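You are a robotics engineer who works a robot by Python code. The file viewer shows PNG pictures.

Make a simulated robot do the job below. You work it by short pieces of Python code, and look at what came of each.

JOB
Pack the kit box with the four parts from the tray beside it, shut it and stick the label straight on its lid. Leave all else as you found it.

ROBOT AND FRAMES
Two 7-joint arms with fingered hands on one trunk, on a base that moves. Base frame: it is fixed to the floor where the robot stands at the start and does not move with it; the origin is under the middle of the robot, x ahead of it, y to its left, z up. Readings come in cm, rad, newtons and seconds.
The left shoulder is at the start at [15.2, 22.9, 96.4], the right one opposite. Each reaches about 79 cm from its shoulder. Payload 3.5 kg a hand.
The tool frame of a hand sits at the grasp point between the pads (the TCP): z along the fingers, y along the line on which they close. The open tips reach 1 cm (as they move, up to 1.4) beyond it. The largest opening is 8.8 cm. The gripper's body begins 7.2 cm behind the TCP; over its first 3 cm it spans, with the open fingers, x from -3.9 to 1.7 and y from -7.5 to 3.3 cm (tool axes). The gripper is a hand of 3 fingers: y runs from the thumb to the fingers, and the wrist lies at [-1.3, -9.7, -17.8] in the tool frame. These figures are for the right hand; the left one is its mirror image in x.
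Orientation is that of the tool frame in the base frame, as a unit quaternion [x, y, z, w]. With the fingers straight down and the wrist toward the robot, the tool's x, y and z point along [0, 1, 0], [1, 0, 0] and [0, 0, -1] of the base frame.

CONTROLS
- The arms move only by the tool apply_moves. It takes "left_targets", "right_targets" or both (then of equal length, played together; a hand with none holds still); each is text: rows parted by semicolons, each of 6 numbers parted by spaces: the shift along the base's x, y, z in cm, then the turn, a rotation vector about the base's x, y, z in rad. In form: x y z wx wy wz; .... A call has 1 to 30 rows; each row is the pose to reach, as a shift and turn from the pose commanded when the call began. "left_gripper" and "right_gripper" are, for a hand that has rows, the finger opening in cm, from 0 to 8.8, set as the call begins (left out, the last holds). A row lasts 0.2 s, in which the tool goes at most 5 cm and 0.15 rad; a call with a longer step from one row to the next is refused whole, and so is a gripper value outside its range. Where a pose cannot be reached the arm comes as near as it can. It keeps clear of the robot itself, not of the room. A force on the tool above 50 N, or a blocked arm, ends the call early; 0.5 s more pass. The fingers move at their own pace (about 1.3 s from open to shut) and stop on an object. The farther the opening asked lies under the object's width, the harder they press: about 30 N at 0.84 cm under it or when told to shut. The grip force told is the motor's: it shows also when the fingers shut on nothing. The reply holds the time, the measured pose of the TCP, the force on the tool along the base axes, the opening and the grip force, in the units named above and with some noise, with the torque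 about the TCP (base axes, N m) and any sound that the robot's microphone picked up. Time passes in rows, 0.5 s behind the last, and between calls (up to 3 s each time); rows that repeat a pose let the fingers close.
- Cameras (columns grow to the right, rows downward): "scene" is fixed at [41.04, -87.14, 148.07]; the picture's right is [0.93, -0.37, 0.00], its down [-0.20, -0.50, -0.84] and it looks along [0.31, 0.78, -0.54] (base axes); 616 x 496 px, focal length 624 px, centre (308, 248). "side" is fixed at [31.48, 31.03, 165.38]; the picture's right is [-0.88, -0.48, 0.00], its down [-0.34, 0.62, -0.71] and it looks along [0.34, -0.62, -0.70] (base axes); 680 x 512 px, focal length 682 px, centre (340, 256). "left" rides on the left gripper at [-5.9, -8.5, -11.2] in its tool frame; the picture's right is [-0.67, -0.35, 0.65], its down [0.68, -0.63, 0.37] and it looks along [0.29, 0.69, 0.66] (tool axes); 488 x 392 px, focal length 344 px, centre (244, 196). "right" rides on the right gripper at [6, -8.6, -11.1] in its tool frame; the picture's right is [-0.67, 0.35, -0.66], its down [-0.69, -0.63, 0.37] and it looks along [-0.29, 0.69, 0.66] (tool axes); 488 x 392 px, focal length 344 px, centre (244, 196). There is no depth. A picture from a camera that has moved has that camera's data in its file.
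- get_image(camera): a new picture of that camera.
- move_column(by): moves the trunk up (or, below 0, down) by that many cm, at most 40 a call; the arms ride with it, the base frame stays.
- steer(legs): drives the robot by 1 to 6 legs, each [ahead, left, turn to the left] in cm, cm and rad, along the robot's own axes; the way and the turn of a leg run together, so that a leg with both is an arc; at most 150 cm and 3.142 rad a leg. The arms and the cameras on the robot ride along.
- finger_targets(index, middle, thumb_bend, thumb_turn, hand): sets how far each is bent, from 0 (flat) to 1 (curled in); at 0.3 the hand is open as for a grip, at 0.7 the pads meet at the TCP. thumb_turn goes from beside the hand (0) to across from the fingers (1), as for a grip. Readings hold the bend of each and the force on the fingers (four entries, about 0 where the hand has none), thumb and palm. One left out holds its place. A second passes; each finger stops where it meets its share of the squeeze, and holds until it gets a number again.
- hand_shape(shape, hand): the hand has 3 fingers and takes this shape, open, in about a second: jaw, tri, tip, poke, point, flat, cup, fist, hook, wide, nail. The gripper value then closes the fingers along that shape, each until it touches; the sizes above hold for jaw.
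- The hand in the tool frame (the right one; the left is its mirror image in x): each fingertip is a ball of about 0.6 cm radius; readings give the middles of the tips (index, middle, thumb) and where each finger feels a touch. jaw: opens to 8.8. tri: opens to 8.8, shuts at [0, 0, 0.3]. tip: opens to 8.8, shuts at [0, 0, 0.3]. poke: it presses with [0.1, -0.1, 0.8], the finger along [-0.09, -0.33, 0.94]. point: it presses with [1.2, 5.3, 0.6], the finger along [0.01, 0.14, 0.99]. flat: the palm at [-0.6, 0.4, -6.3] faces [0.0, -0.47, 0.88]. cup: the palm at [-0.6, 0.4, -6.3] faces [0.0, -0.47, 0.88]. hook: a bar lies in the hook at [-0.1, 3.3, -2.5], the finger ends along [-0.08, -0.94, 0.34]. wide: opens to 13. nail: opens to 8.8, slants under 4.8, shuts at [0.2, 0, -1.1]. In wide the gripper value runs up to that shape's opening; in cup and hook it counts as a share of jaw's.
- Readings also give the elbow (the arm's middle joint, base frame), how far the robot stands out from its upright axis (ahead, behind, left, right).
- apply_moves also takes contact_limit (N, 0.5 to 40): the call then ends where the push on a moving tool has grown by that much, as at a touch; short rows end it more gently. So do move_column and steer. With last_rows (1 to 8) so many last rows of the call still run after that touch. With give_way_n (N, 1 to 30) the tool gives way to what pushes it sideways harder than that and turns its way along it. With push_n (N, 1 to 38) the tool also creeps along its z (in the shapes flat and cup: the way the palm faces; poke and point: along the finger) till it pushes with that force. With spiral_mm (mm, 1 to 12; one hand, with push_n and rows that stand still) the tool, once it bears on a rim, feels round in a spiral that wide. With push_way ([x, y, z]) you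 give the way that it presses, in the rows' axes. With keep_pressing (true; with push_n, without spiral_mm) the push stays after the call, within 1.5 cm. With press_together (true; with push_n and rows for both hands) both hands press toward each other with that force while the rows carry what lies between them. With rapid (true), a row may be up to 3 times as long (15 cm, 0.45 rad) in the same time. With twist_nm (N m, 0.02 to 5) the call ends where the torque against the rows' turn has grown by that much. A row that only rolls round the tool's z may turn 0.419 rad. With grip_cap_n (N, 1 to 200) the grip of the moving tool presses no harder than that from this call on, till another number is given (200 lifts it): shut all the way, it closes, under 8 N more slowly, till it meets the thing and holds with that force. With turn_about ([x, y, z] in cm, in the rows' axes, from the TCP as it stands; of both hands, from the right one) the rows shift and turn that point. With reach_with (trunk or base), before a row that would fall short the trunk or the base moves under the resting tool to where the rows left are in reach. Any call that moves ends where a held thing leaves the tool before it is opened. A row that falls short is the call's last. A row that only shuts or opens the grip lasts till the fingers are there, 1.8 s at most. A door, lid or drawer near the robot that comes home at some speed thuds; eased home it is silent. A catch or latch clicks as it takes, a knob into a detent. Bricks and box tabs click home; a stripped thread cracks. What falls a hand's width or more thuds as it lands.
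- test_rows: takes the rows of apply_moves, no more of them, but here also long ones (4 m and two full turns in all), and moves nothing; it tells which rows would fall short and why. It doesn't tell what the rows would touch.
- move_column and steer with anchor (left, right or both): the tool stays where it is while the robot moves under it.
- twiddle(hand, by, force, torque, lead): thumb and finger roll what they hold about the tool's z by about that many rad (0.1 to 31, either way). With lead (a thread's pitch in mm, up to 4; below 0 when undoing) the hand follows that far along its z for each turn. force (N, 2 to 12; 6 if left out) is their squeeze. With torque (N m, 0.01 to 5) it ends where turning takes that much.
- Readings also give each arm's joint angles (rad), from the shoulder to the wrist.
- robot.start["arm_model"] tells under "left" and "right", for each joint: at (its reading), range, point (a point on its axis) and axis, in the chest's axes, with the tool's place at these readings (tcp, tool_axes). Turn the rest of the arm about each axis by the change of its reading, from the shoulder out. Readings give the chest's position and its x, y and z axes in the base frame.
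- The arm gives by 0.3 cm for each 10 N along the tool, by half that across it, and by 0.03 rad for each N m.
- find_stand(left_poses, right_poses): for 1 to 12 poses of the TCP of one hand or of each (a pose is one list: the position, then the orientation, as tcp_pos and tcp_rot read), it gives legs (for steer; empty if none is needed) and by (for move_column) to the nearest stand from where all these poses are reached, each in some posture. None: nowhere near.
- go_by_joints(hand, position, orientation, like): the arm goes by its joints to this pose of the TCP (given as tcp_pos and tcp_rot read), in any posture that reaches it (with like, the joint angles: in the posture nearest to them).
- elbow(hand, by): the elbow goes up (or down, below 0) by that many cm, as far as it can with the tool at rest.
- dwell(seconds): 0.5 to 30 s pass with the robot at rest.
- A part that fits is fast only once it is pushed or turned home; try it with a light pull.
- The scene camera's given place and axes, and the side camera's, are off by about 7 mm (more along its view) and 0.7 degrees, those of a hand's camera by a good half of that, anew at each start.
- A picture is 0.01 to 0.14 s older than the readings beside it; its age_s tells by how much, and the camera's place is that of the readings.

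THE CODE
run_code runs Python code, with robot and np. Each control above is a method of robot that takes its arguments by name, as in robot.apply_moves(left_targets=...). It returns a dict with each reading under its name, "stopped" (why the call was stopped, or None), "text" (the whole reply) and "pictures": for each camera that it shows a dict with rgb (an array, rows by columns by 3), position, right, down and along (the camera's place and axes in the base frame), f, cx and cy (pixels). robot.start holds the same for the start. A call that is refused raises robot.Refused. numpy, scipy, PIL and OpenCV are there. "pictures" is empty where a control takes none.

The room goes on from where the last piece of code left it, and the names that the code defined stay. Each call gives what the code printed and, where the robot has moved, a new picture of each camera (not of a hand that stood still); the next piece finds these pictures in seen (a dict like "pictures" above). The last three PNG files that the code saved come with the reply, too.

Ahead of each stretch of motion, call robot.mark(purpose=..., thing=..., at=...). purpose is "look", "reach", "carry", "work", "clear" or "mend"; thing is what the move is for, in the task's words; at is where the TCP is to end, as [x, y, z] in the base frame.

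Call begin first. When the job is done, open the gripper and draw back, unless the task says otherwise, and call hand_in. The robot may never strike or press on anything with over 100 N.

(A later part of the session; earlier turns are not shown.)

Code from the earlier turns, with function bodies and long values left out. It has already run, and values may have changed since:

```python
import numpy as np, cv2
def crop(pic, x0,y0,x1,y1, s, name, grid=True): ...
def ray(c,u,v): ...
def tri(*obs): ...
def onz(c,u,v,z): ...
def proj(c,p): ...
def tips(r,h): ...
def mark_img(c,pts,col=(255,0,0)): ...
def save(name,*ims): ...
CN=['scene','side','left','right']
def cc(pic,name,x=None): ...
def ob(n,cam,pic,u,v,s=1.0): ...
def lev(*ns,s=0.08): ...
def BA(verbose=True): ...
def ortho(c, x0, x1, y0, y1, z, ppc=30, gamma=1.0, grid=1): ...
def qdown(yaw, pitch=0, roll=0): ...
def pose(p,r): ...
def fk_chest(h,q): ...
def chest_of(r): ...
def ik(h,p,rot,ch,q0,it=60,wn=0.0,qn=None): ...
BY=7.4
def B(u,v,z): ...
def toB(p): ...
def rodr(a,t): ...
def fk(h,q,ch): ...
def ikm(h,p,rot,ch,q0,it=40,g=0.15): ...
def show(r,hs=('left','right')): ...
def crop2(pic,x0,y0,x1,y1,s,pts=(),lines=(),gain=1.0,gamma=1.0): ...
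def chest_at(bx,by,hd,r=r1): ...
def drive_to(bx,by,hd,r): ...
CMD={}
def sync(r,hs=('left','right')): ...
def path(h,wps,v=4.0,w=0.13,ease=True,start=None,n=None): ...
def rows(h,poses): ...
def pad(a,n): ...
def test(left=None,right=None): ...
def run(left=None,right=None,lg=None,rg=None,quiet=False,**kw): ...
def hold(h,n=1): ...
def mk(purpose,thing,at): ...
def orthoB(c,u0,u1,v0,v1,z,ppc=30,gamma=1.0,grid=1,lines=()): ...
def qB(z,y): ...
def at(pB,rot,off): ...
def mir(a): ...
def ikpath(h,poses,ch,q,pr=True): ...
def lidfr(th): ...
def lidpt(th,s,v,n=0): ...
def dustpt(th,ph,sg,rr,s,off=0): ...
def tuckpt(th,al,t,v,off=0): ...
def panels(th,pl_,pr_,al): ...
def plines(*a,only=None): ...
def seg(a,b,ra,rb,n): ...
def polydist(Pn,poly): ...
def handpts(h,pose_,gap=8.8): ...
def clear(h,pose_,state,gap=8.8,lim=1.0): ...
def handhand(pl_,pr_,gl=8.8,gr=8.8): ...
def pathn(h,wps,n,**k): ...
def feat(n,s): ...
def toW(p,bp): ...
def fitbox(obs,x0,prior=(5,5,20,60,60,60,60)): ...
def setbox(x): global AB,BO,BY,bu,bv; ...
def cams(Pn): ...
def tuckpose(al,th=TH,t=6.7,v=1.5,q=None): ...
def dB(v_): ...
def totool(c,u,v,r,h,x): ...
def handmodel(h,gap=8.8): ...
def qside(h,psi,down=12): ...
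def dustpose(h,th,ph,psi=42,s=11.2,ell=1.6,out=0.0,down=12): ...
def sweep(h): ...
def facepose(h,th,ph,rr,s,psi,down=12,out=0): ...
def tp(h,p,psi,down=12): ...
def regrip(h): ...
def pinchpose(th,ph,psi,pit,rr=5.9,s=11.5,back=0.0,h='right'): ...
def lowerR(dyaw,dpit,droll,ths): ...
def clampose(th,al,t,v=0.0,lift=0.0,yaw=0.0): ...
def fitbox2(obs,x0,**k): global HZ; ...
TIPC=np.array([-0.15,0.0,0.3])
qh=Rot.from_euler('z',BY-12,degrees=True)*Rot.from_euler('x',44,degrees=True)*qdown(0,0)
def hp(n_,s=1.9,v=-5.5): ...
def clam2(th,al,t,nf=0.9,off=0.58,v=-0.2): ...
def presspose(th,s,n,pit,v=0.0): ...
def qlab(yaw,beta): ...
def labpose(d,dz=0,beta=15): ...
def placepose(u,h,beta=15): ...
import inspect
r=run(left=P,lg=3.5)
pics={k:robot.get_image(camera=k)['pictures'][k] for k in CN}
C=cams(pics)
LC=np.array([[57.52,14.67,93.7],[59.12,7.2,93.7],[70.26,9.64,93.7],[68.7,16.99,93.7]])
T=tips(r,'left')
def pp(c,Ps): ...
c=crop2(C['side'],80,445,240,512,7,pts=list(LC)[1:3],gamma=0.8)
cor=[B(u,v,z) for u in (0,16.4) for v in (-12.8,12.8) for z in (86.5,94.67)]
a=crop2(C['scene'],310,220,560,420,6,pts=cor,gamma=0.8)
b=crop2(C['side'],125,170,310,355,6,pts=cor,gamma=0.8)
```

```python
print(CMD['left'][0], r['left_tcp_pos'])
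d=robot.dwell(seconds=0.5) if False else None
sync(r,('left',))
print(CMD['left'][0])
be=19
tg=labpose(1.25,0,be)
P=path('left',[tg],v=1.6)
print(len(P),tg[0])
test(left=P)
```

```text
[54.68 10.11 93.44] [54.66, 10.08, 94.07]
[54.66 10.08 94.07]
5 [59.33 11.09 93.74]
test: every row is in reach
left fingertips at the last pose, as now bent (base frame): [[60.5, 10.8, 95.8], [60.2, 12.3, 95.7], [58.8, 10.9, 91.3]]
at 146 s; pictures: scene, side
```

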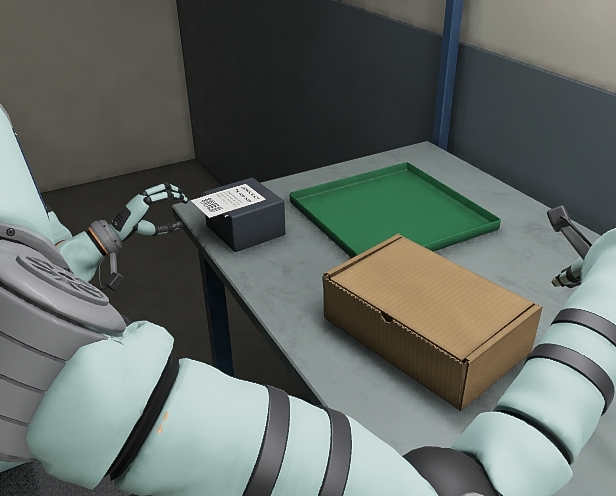

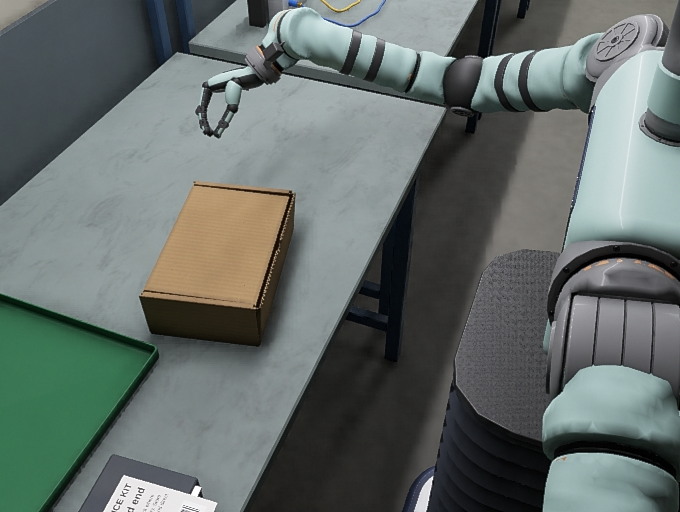

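```python
mk('reach','label',tg[0])
r=run(left=P,lg=2.2)
print(tips(r,'left'))
if r['stopped'] is None and np.linalg.norm(r['left_force'])<4 and abs(tips(r,'left')[[0,2],2].mean()-93.5)<0.4:
    r=run(left=hold('left',1),lg=0,grip_cap_n=10)
    print(tips(r,'left'))
    print(r['text'])
```

```text
t 147.7 stopped: None
left [59.33 11.01 93.61] B [-0.39 43.44 93.61] rot [0.514, 0.631, 0.451, 0.367] F [-0.6, 0.5, 0.9] gap 2.12 grip 0.1 
   q [-0.02  1.3  -0.98  1.98 -1.04 -1.66  2.97] el [24.0, 20.53, 111.39] ff [0.0, 0.0, 0.0, 0.0, 0.0, 0.0]
  > left joints allow a turn about the tool's z of: [2.094, -2.618]
[[60.24 10.72 95.02]
 [60.   11.98 95.11]
 [59.03 11.03 92.05]]
t 149.2 stopped: None
left [59.25 10.98 93.68] B [-0.48 43.44 93.68] rot [0.514, 0.631, 0.451, 0.367] F [-1.1, 0.1, 2.8] gap 0.01 grip 9.7 
   q [-0.02  1.3  -0.98  1.98 -1.04 -1.66  2.97] el [24.0, 20.53, 111.39] ff [6.4, 0.7, 0.0, 0.0, 1.7, 0.0]
  > left_mean force: [-0.48, -0.19, 0.72]
  > left_touch: [[-0.53, 0.04, 0.51], [0.92, -0.01, 0.59], [0.04, -0.29, -0.35]]
  > right_mean force: [0.03, 0.16, -0.2]
  > left joints allow a turn about the tool's z of: [2.094, -2.618]
[[59.81 10.63 93.81]
 [59.45 11.96 94.09]
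 [59.31 10.99 92.92]]
time_s: 149.2
left_tcp_pos: [59.25, 10.98, 93.68]
left_tcp_rot: [0.514, 0.631, 0.451, 0.367]
left_force: [-1.1, 0.1, 2.8]
left_mean force: [-0.48, -0.19, 0.72]
left_wrist_torque: [0.0, -0.04, -0.03]
left_finger_gap: 0.01
left_grasp_force: 9.7
left_shape: jaw
left_bend: [0.68, 0.7, 0.7, 1.0]
left_finger forces: [6.4, 0.7, 0.0, 0.0, 1.7, 0.0]
left_fingertips: [[-0.46, 0.28, 0.41], [0.92, 0.51, 0.24], [0.0, -0.7, 0.3]]
left_touch: [[-0.53, 0.04, 0.51], [0.92, -0.01, 0.59], [0.04, -0.29, -0.35]]
left_joint angles: [-0.019, 1.304, -0.979, 1.977, -1.037, -1.66, 2.969]
left_elbow: [24.0, 20.53, 111.39]
right_tcp_pos: [92.91, -40.51, 102.46]
right_tcp_rot: [0.605, 0.702, 0.244, -0.283]
right_force: [-0.7, -1.1, 0.3]
right_mean force: [0.03, 0.16, -0.2]
right_wrist_torque: [0.01, 0.0, 0.01]
right_finger_gap: 0.43
right_grasp_force: 0.0
right_shape: jaw
right_bend: [0.69, 0.69, 0.69, 1.0]
right_finger forces: [0.0, 0.0, 0.0, 0.0, 0.0, 0.0]
right_fingertips: [[0.47, 0.74, 0.26], [-0.9, 0.84, 0.31], [-0.05, -0.88, 0.28]]
right_joint angles: [0.866, 0.625, -0.3, 1.264, 1.546, -1.203, 0.843]
right_elbow: [59.22, -65.26, 107.18]
left joints allow a turn about the tool's z of: [2.094, -2.618]
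trunk travel left (down, up): [-29.4, 16.0]
robot x, y, heading: [27.27, -31.81, 0.13]
stands out: [68.3, 24.0, 59.5, 44.5]
chest position: [26.48, -31.98, 121.86]
chest axes: [[0.9892, 0.1279, -0.071], [-0.1283, 0.9917, -0.0004], [0.0704, 0.0095, 0.9975]]
at 149 s; pictures: scene, left, side
```

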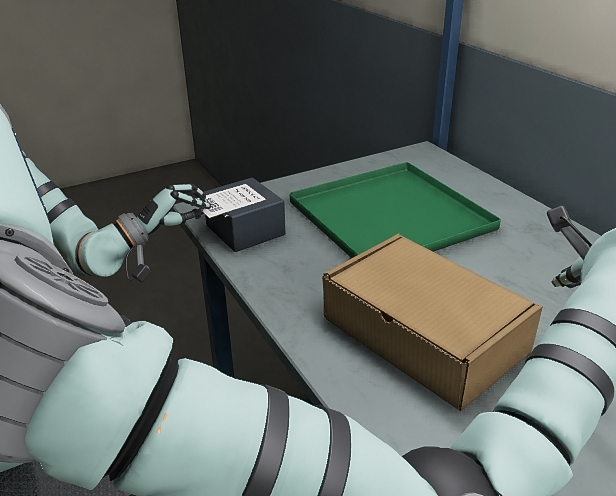

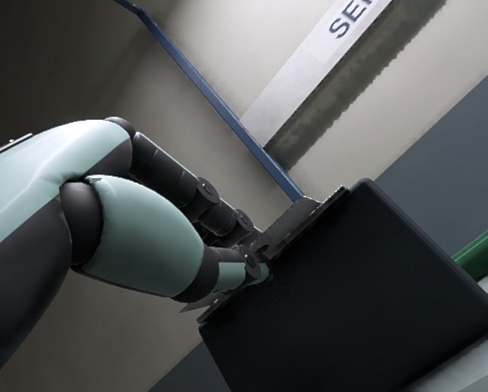

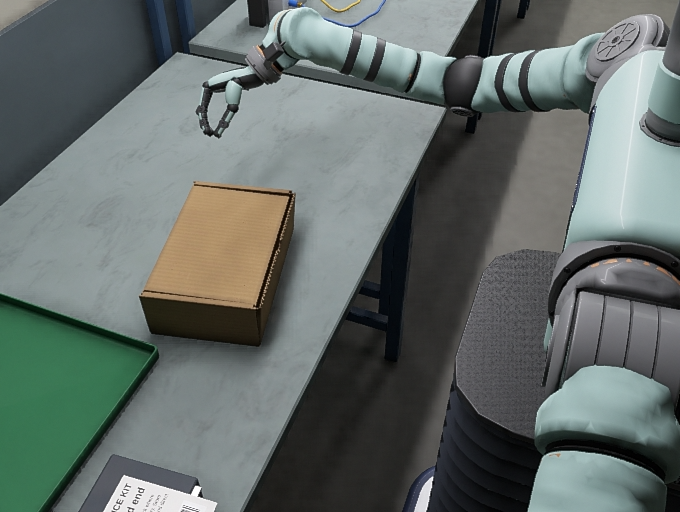

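```python
pics={k:robot.get_image(camera=k)['pictures'][k] for k in CN}
C=cams(pics); T=tips(r,'left')
a=crop2(C['scene'],150,165,295,260,7,pts=list(LC),gamma=0.8)
b=crop2(C['left'],160,170,380,340,6,pts=list(LC[:2])+list(T),gamma=0.45)
save('b.png',a); save('c.png',b)
```

```text
at 149 s; pictures: b.png, c.png
```

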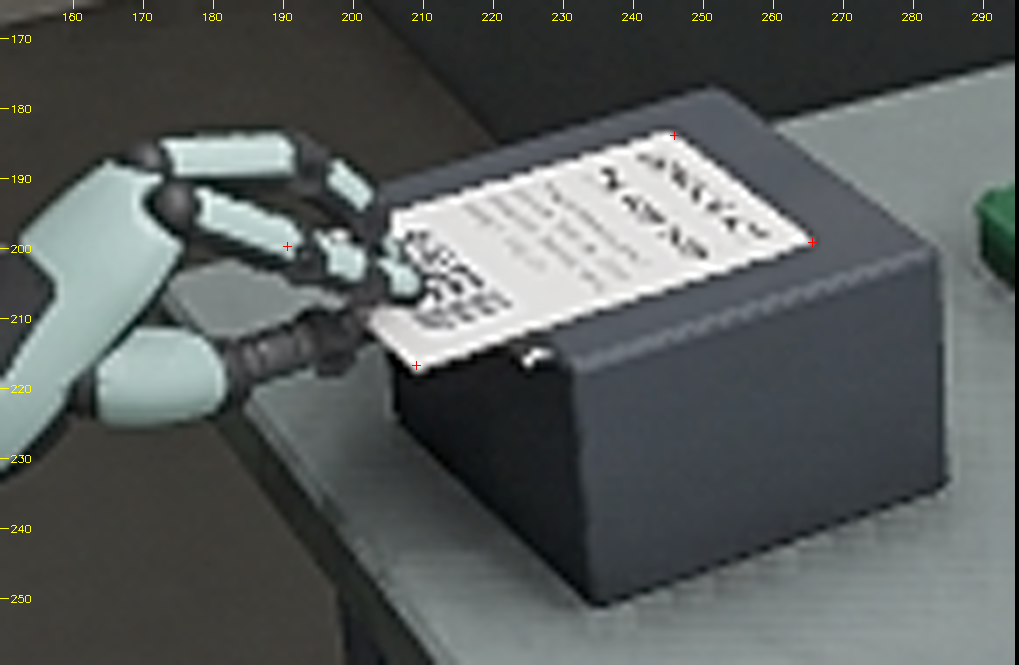

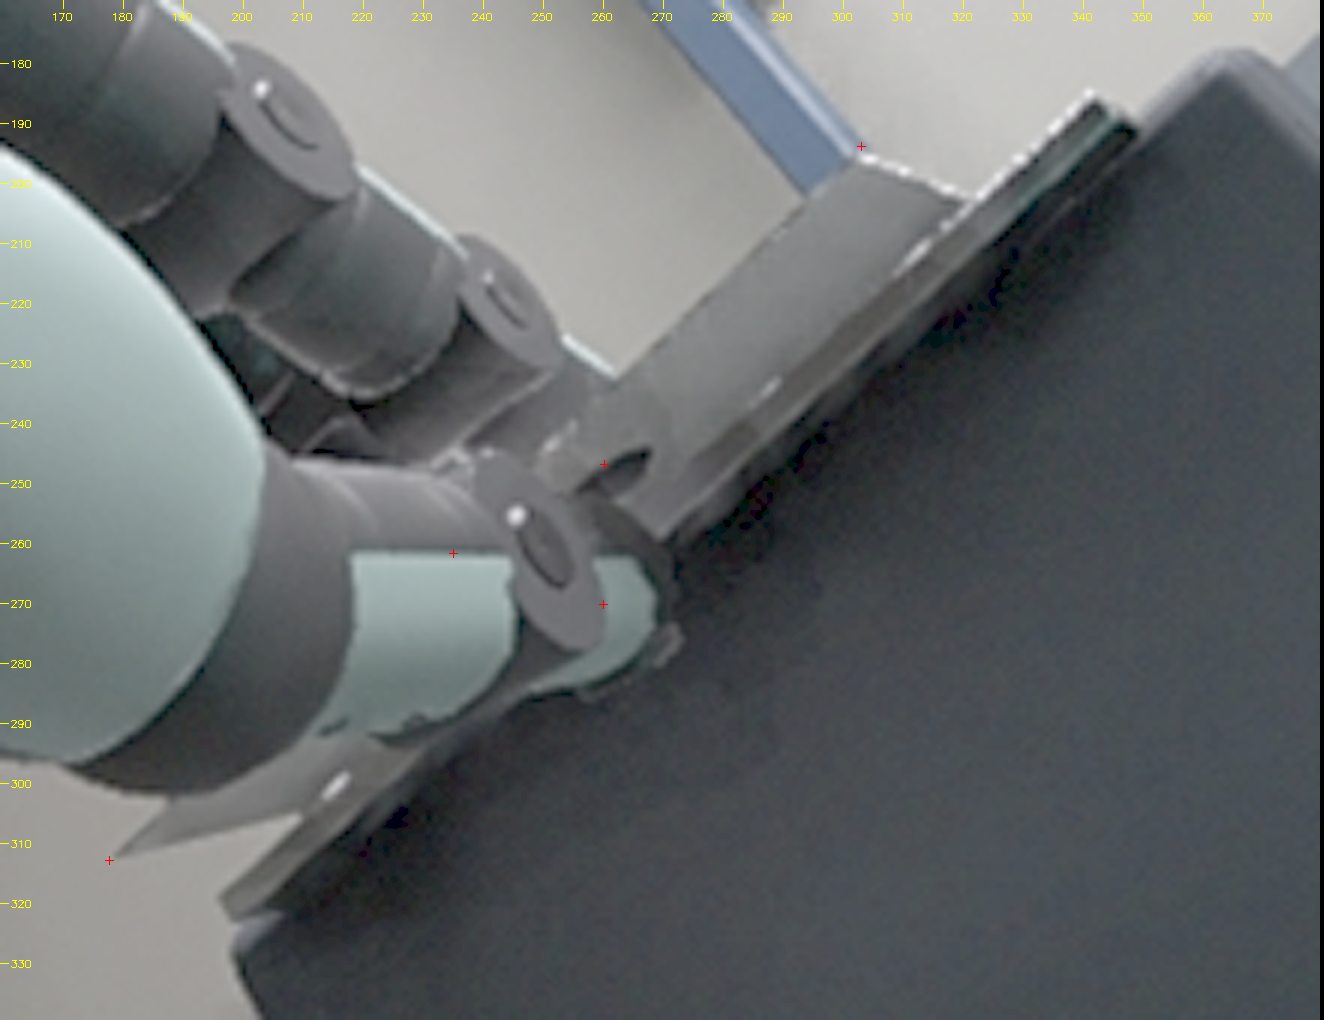

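```python
mk('carry','label',placepose(3.3,1.5,be)[0])
P=path('left',[labpose(1.2,0.4,be),labpose(0.3,1.8,be)],v=0.5,ease=False)
print(len(P))
r=run(left=P,contact_limit=9)
print(tips(r,'left'), r['left_fingertips'])
pics={k:robot.get_image(camera=k)['pictures'][k] for k in CN}
C=cams(pics); T=tips(r,'left')
a=crop2(C['scene'],150,155,295,260,7,pts=list(LC),gamma=0.8)
b=crop2(C['left'],150,170,400,370,4,pts=list(LC[:2])+list(T),gamma=0.45)
save('b.png',a,b)
```

```text
5
t 150.6 stopped: None
left [58.64 10.78 95.5 ] B [-1.12 43.47 95.5 ] rot [0.514, 0.631, 0.451, 0.366] F [0.1, -0.1, -0.2] gap 0.01 grip 10.1 
   q [-0.06  1.36 -0.95  2.06 -1.01 -1.68  2.95] el [23.4, 21.22, 113.02] ff [6.7, 2.8, 0.0, 0.0, 9.6, 0.0]
  > left_touch: [[-0.48, -0.22, 0.24], [1.02, -0.1, 0.28], [-0.02, -0.2, 0.19]]
  > left joints allow a turn about the tool's z of: [2.094, -2.618]
[[59.11 10.35 95.55]
 [58.85 11.77 95.7 ]
 [58.57 10.85 94.82]] [[-0.52, 0.17, 0.34], [0.93, 0.32, 0.32], [0.08, -0.66, 0.17]]
at 151 s; pictures: scene, left, side
```

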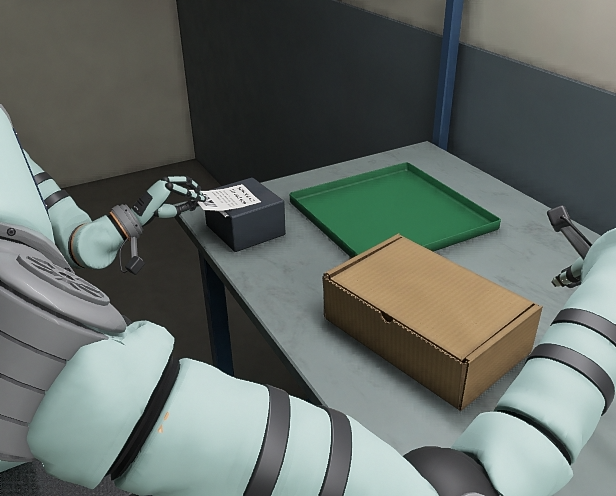

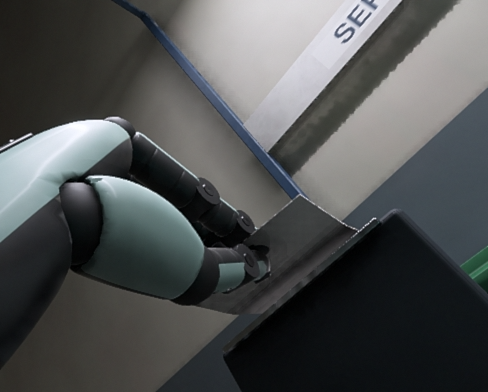

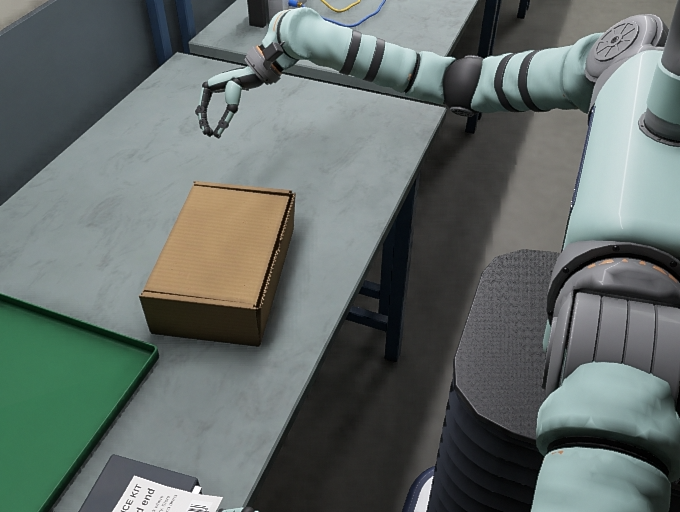

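```python
a=crop2(C['scene'],150,155,295,260,7,pts=list(LC),gamma=0.8)
b=crop2(C['left'],150,170,400,370,4,pts=list(T),gamma=0.45)
c=crop2(C['side'],80,445,260,512,7,pts=list(LC)[1:3],gamma=0.8)
save('b1.png',a); save('c1.png',b); save('d1.png',c)
```

```text
at 151 s; pictures: b1.png, c1.png, d1.png
```

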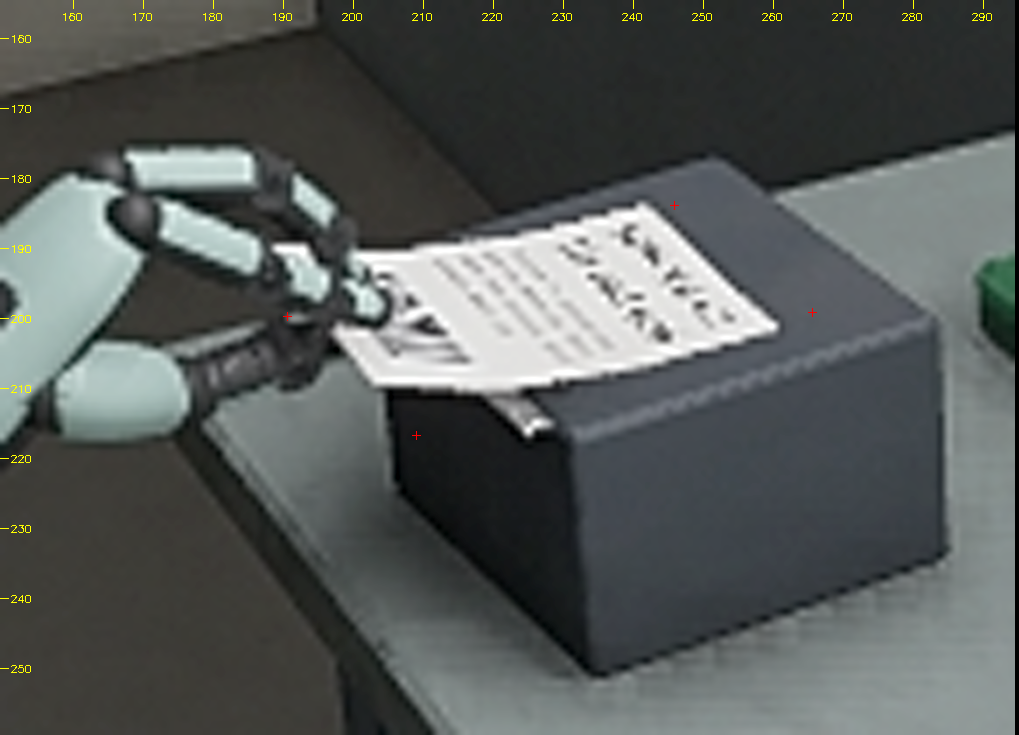

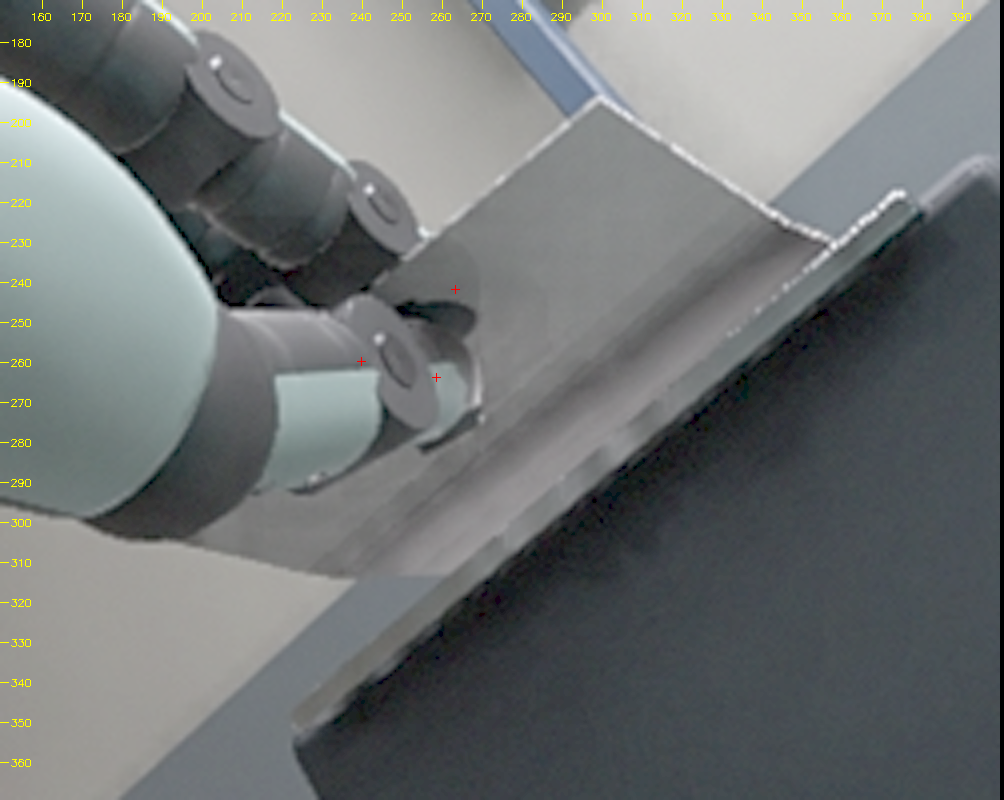

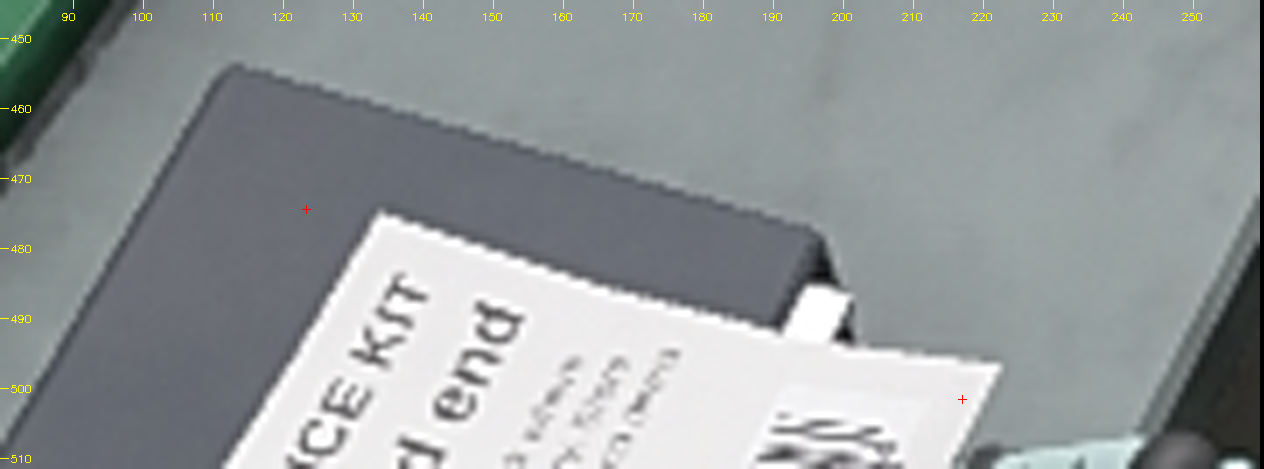

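```python
wp=[labpose(0.6,6,be),labpose(4,11,be),(np.array([71,3,105.5]),qlab(14.5,be)),(np.array([77,-12,105.5]),qlab(17.5,be)),placepose(3.6,10,be)]
P=path('left',wp,v=3.2)
print(len(P))
tt=robot.test_rows(left_targets=rows('left',P))
print(tt['text'])
if 'every row is in reach' in tt['text']:
    mk('carry','label',placepose(3.6,2,be)[0])
    r=run(left=P)
    print(tips(r,'left'), r['left_fingertips'])
```

```text
20
every row is in reach
left fingertips at the last pose, as now bent (base frame): [[78.7, -28.8, 104.7], [78.2, -27.3, 104.8], [78.2, -28.4, 104.0]]
t 155.6 stopped: None
left [ 78.17 -28.6  104.67] B [  3.29  -0.27 104.67] rot [0.465, 0.666, 0.479, 0.333] F [-0.9, -0.9, -1.3] gap 0.01 grip 9.8 
   q [ 0.75  0.08 -1.1   1.59 -0.66 -1.86  1.99] el [47.68, -7.85, 98.52] ff [6.4, 3.2, 0.0, 0.1, 9.1, 0.1]
  > left_touch: [[-0.69, -0.22, 0.3], [1.01, 0.0, 0.31], [-0.03, -0.13, 0.28]]
  > left joints allow a turn about the tool's z of: [4.189, -0.524]
[[ 78.71 -29.04 104.65]
 [ 78.23 -27.69 104.94]
 [ 78.1  -28.54 103.99]] [[-0.6, 0.09, 0.34], [0.83, 0.37, 0.27], [0.08, -0.66, 0.17]]
at 156 s; pictures: scene, left, side
```

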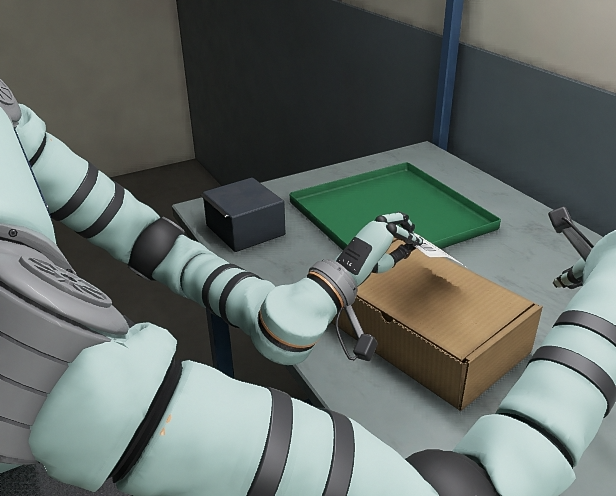

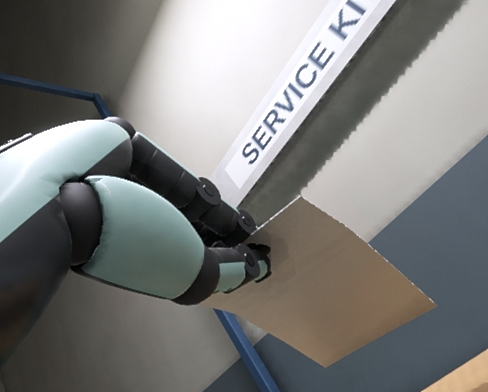

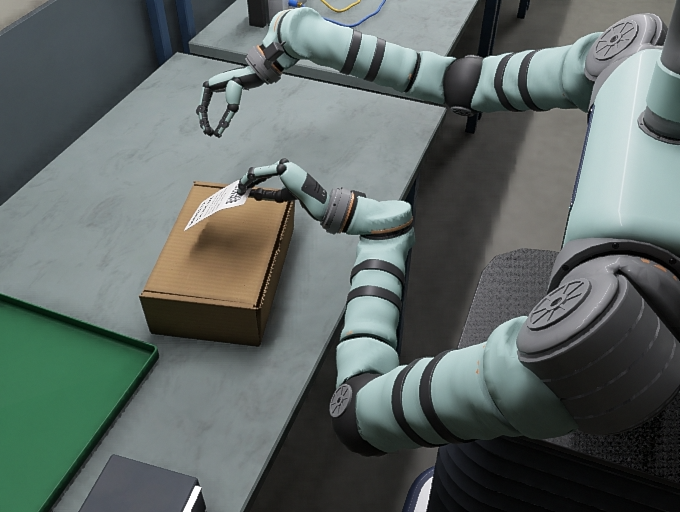

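```python
pics={k:robot.get_image(camera=k)['pictures'][k] for k in CN}
C=cams(pics); T=tips(r,'left')
a=crop2(C['scene'],380,205,490,290,9,gamma=0.9)
b=crop2(C['side'],170,155,280,245,9,gamma=0.9)
c=crop2(C['left'],170,180,460,385,4,pts=list(T),gamma=0.7)
d=crop2(C['right'],0,0,488,392,2,gamma=0.9)
save('b1.png',a,b); save('c1.png',c); save('d1.png',d)
```

```text
at 156 s; pictures: b1.png, c1.png, d1.png
```

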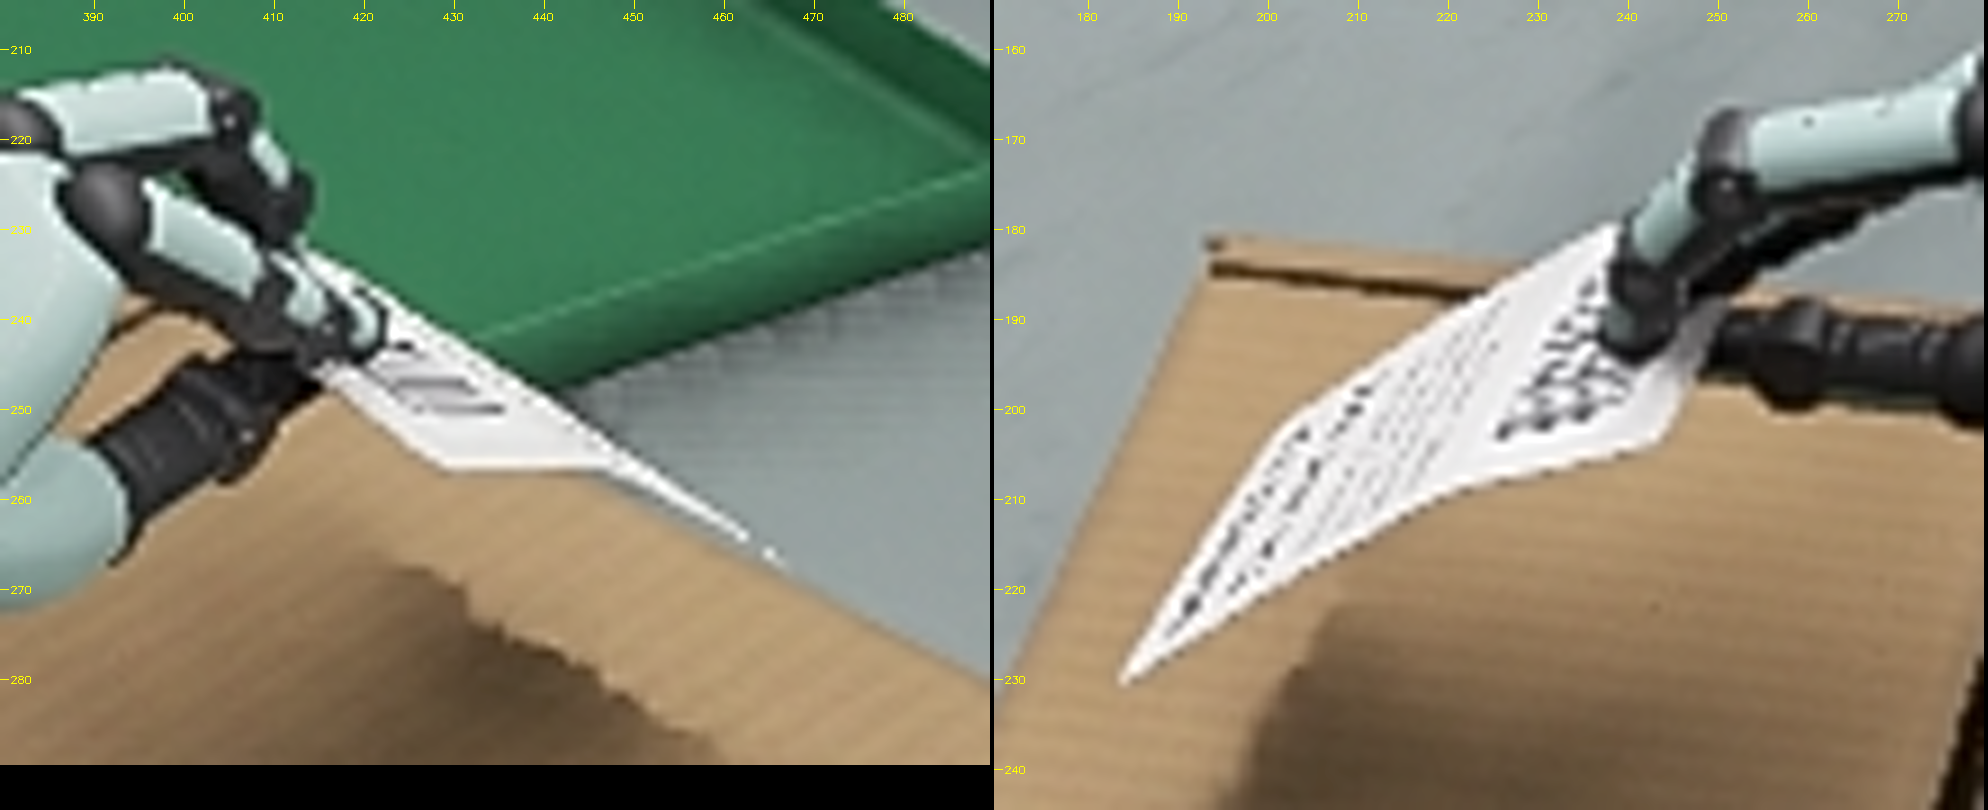

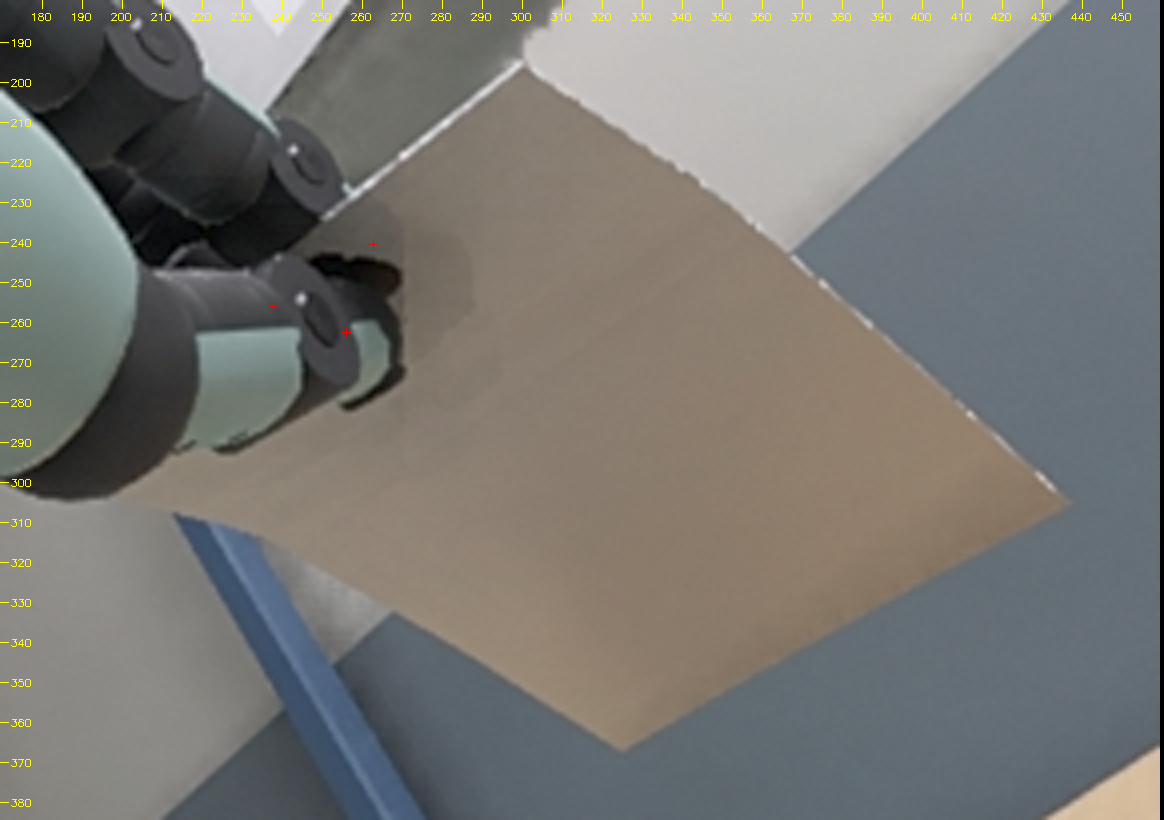

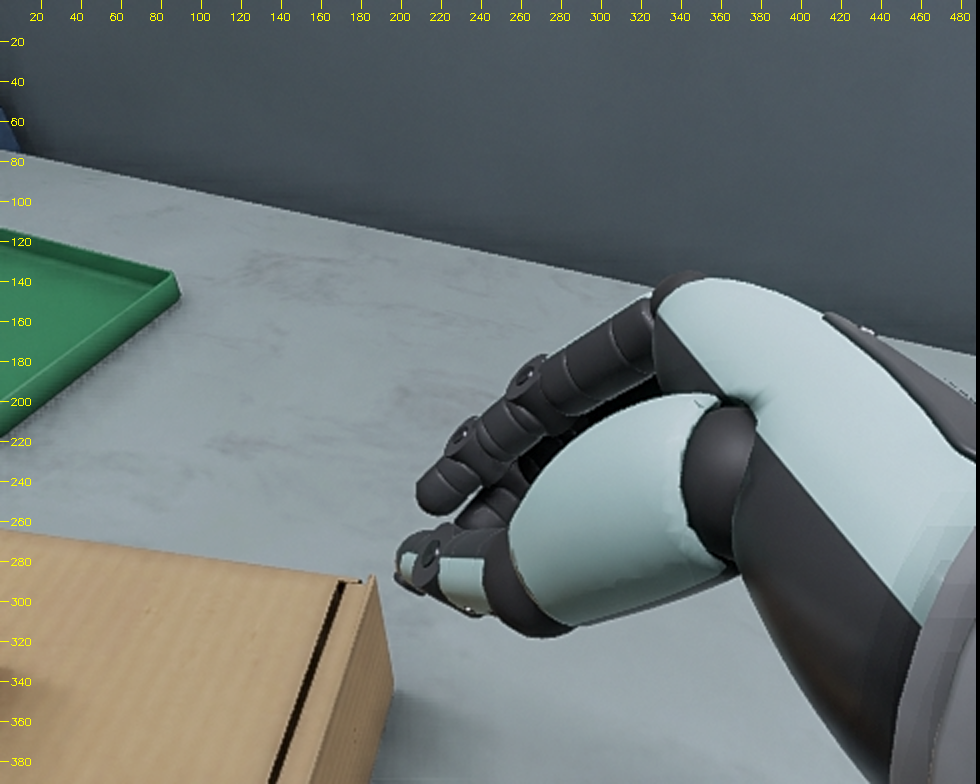

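```python
from scipy.optimize import least_squares
from scipy.spatial.transform import Rotation as Rot
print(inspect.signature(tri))
def tri2(obs):
    def f(p): return np.concatenate([np.array(proj(C[c],p))[:2]-np.array([u,v]) for c,u,v in obs])
    s=least_squares(f,B(8,0,100)); return s.x,s.fun
for n,o in dict(FR=[('scene',429,256.8),('left',300.3,194.5)],BR=[('left',437.3,305),('side',201.5,201.5)],BL=[('left',325.5,367),('side',183.3,230.8)]).items():
    p,e=tri2(o); print(n,toB(p).round(2),e.round(1))
LL,LW=11.4,7.6
def labpt(x,s,w):
    # x: u,v,z of near-edge centre, yaw, roll, pitch0, pitch1 (deg)
    ss=np.linspace(0,s,30); ds=s/29 if s>0 else 0
    th=np.radians(x[5]+(x[6]-x[5])*np.clip((ss-2.6)/4.0,0,1)**0.7)
    f=np.trapezoid(np.cos(th),dx=ds) if s>0 else 0; d=-np.trapezoid(np.sin(th),dx=ds) if s>0 else 0
    t0=np.radians(x[5])
    Rr=Rot.from_euler('z',x[3],degrees=True)*Rot.from_rotvec(np.radians(x[4])*np.array([np.cos(t0),0,-np.sin(t0)]))
    p=np.array(x[:3])+Rr.apply([f,w,d])
    return B(*p)
CO=dict(FR=(0,-LW/2),FL=(0,LW/2),BR=(LL,-LW/2),BL=(LL,LW/2))
def fitlab(obs,x0,C):
    def f(x): return np.concatenate([np.array(proj(C[c],labpt(x,*CO[n])))[:2]-np.array([u,v]) for c,n,u,v in obs])
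    s=least_squares(f,x0); return s.x,s.fun
obs=[('scene','FR',429,256.8),('left','FR',300.3,194.5),('left','BR',437.3,305),('side','BR',201.5,201.5),('left','BL',325.5,367),('side','BL',183.3,230.8),('side','FL',243.5,203.7)]
xl,e=fitlab(obs,[2.3,0,104.8,0,0,20,40],C)
print(xl.round(2),e.round(1))
for n in CO: print(n,toB(labpt(xl,*CO[n])).round(2))
```

```text
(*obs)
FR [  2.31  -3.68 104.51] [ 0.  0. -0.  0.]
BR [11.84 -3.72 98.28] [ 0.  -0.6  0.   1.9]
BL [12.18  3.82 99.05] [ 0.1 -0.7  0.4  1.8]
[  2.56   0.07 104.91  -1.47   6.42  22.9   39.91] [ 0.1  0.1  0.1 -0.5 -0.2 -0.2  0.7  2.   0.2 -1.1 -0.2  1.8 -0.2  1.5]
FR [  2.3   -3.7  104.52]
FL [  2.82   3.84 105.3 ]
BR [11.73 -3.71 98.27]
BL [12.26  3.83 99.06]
at 156 s; pictures: none, as the robot has not moved
```

```python
pL=np.array(r['left_tcp_pos']); RL=Rot.from_quat(r['left_tcp_rot'])
def ray(c,u,v):
    d=c['along']+c['right']*(u-c['cx'])/c['f']+c['down']*(v-c['cy'])/c['f']; return np.array(c['position']),d/np.linalg.norm(d)
def on_toolx(c,u,v,x=0.0):
    o,d=ray(c,u,v); o=RL.inv().apply(o-pL); d=RL.inv().apply(d); t=(x-o[0])/d[0]; return o+t*d
for n,c,u,v in [('dist','scene',404,251.5),('mid','scene',392,259),('fat','scene',382,263),('dist','side',259,194),('mid','side',278,196),('dist','left',249,258),('mid','left',208,271),('fat','left',140,235),('base','left',76,215)]:
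    print(n,c,on_toolx(C[c],u,v,0.0).round(2),on_toolx(C[c],u,v,-0.5).round(2))
a=crop2(C['side'],170,140,380,260,6,gamma=0.8); b=crop2(C['scene'],300,200,480,370,5,gamma=0.8)
save('b1.png',a); save('c1.png',b)
print(qh.as_matrix().round(2), [dB(x) if False else None for x in []], TIPC)
print(Rot.from_euler('z',-BY,degrees=True).as_matrix()@qh.as_matrix())
```

```text
dist scene [ 0.   -1.18 -1.37] [-0.5  -0.89 -2.13]
mid scene [ 0.   -2.03 -3.47] [-0.5  -1.74 -4.2 ]
fat scene [ 0.   -2.4  -5.31] [-0.5  -2.1  -6.02]
dist side [ 0.   -1.07 -1.35] [-0.5  -1.42 -1.07]
mid side [ 0.   -1.97 -3.93] [-0.5  -2.33 -3.67]
dist left [ 0.   -0.63 -0.41] [-0.5  -1.35 -1.33]
mid left [ 0.   -2.15 -3.33] [-0.5  -2.74 -4.  ]
fat left [ 0.   -1.52 -5.83] [-0.5  -2.16 -6.28]
base left [ 0.   -1.59 -7.74] [-0.5  -2.23 -8.02]
[[-0.11  0.99 -0.1 ]
 [ 0.71  0.15  0.69]
 [ 0.69  0.   -0.72]] [] [-0.15  0.    0.3 ]
[[ 0.15  0.98  0.14]
 [ 0.7  -0.21  0.68]
 [ 0.69  0.   -0.72]]
at 156 s; pictures: b1.png, c1.png
```

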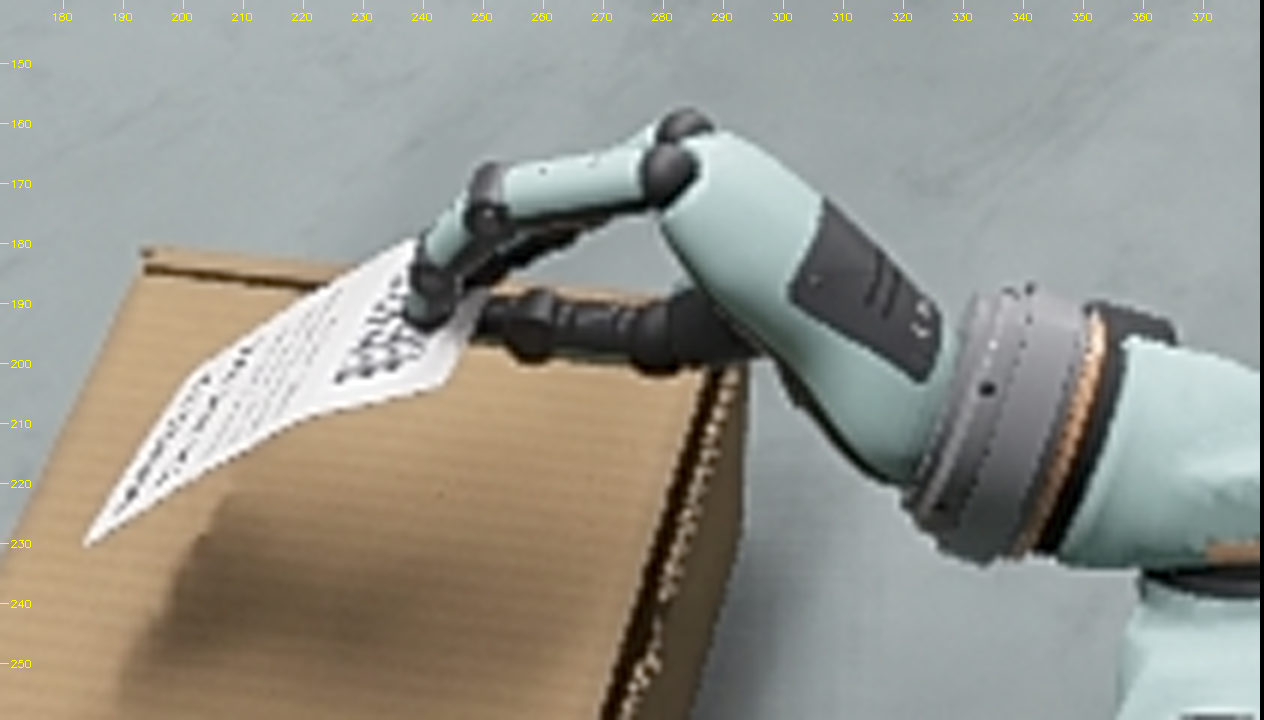

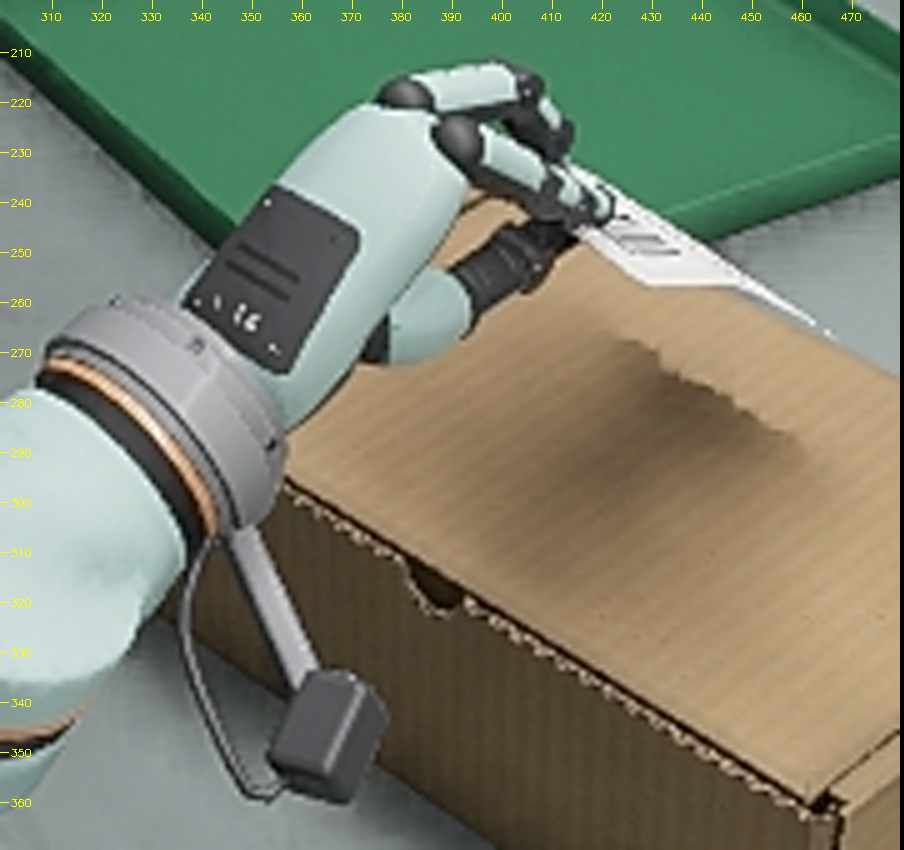

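```python
ZLID=94.4
RB=Rot.from_euler('z',BY,degrees=True)
wdir=np.array([0.43,7.54,0.775]); wdir/=np.linalg.norm(wdir)
ax=np.cross(wdir,[0,1,0]); Rc=Rot.from_rotvec(ax/np.linalg.norm(ax)*np.arcsin(np.linalg.norm(ax)))
print('corr',np.degrees(Rc.as_rotvec()))
N0=B(2.56,0.07,104.8); F0=B(12.0,0.06,98.56)
Ntool=RL.inv().apply(N0-pL); Ftool=RL.inv().apply(F0-pL)
print('N,F in tool',Ntool.round(2),Ftool.round(2))
R1=RB*Rc*RB.inv()*RL
def Rp(db): return RB*Rot.from_euler('y',db,degrees=True)*RB.inv()*R1
FN=RB.inv().apply(R1.apply(Ftool-Ntool)); print('F-N',FN.round(2))
def Npose(u,h,db=0,v=0.0):
    R=Rp(db); return (B(u,v,ZLID+h)-R.apply(Ntool),R)
UF=14.0
hov=Npose(UF-FN[0],-FN[2]+1.0)
print('hover',toB(hov[0]), 'cmd-meas',CMD['left'][0]-pL, np.degrees((CMD['left'][1]*RL.inv()).as_rotvec()))
lay=[Npose(UF-FN[0],-FN[2]),Npose(UF-10.15,5.0),Npose(UF-10.58,4.0,1),Npose(UF-10.85,3.0,2),Npose(UF-10.9,2.55,3)]
print('final',toB(lay[-1][0]))
test(left=[hov]+lay)
MT=np.array([-0.9,0.84,0.31])
def rp(u,v,h,R=None):
    R=qh if R is None else R
    return (B(u,v,ZLID+0.6+h)-R.apply(MT),R)
rs=[rp(13,-9,5),rp(12.3,0,2),rp(12.3,0,0),rp(3.4,0,0),rp(3.4,2.7,0),rp(13.2,2.7,0),rp(13.2,-2.7,0),rp(3.4,-2.7,0)]
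test(right=rs)
o=ikpath('right',[(str(i),)+tuple(w) for i,w in enumerate(rs)],chest_of(r),np.array(r['right_joint angles']))
print(handhand(lay[-1],rs[2],0,0.4), handhand(hov,rs[0],0,0.4))
```

```text
corr [-5.86  0.    3.25]
N,F in tool [ 0.33 -0.11 -0.74] [ 0.37 -3.01 10.2 ]
F-N [ 9.44 -0.11 -6.23]
hover [  5.31  -0.31 101.54] cmd-meas [-0.01  0.23  0.07] [-0.23  0.31  0.39]
final [ 3.85 -0.31 96.81]
test: every row is in reach
left fingertips at the last pose, as now bent (base frame): [[79.2, -28.9, 96.7], [78.7, -27.5, 96.9], [78.7, -28.6, 96.1]]
test: every row is in reach
right fingertips at the last pose, as now bent (base frame): [[78.8, -29.7, 95.9], [78.9, -30.7, 94.9], [77.2, -30.3, 95.5]]
   right 0 [ 0.84  0.53 -0.4   1.4   1.34 -1.15  1.05] err 0.0 (0.0) mg 0.93 (0.93) el [-27.04 -25.36 105.21] wr [  0.01 -19.4  112.75]
   right 1 [ 0.81  0.38 -0.51  1.46  1.08 -1.1   1.23] err 0.0 (0.0) mg 0.78 (0.78) el [-26.39 -21.1  102.74] wr [ -0.69 -10.4  109.75]
   right 2 [ 0.79  0.36 -0.52  1.43  1.06 -1.05  1.18] err 0.0 (0.0) mg 0.77 (0.77) el [-26.85 -20.75 102.07] wr [ -0.69 -10.4  107.75]
   right 3 [ 0.56  0.47 -0.51  1.85  0.99 -1.19  1.39] err 0.0 (0.0) mg 0.67 (0.67) el [-33.38 -23.69  98.74] wr [ -9.59 -10.4  107.75]
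   right 4 [ 0.58  0.4  -0.55  1.84  0.92 -1.21  1.44] err 0.0 (0.0) mg 0.67 (0.67) el [-32.6  -21.95  98.23] wr [ -9.59  -7.7  107.75]
   right 5 [ 0.83  0.31 -0.55  1.37  1.01 -1.03  1.22] err 0.0 (0.0) mg 0.71 (0.71) el [-25.62 -19.02 102.44] wr [  0.21  -7.7  107.75]
   right 6 [ 0.81  0.41 -0.51  1.37  1.15 -1.01  1.1 ] err 0.0 (0.0) mg 0.81 (0.81) el [-26.66 -22.02 103.02] wr [  0.21 -13.1  107.75]
   right 7 [ 0.56  0.54 -0.5   1.84  1.05 -1.14  1.34] err 0.0 (0.0) mg 0.67 (0.67) el [-34.07 -25.7   99.67] wr [ -9.59 -13.1  107.75]
2.708746379118605 8.265799495193871
at 156 s; pictures: scene, side
```

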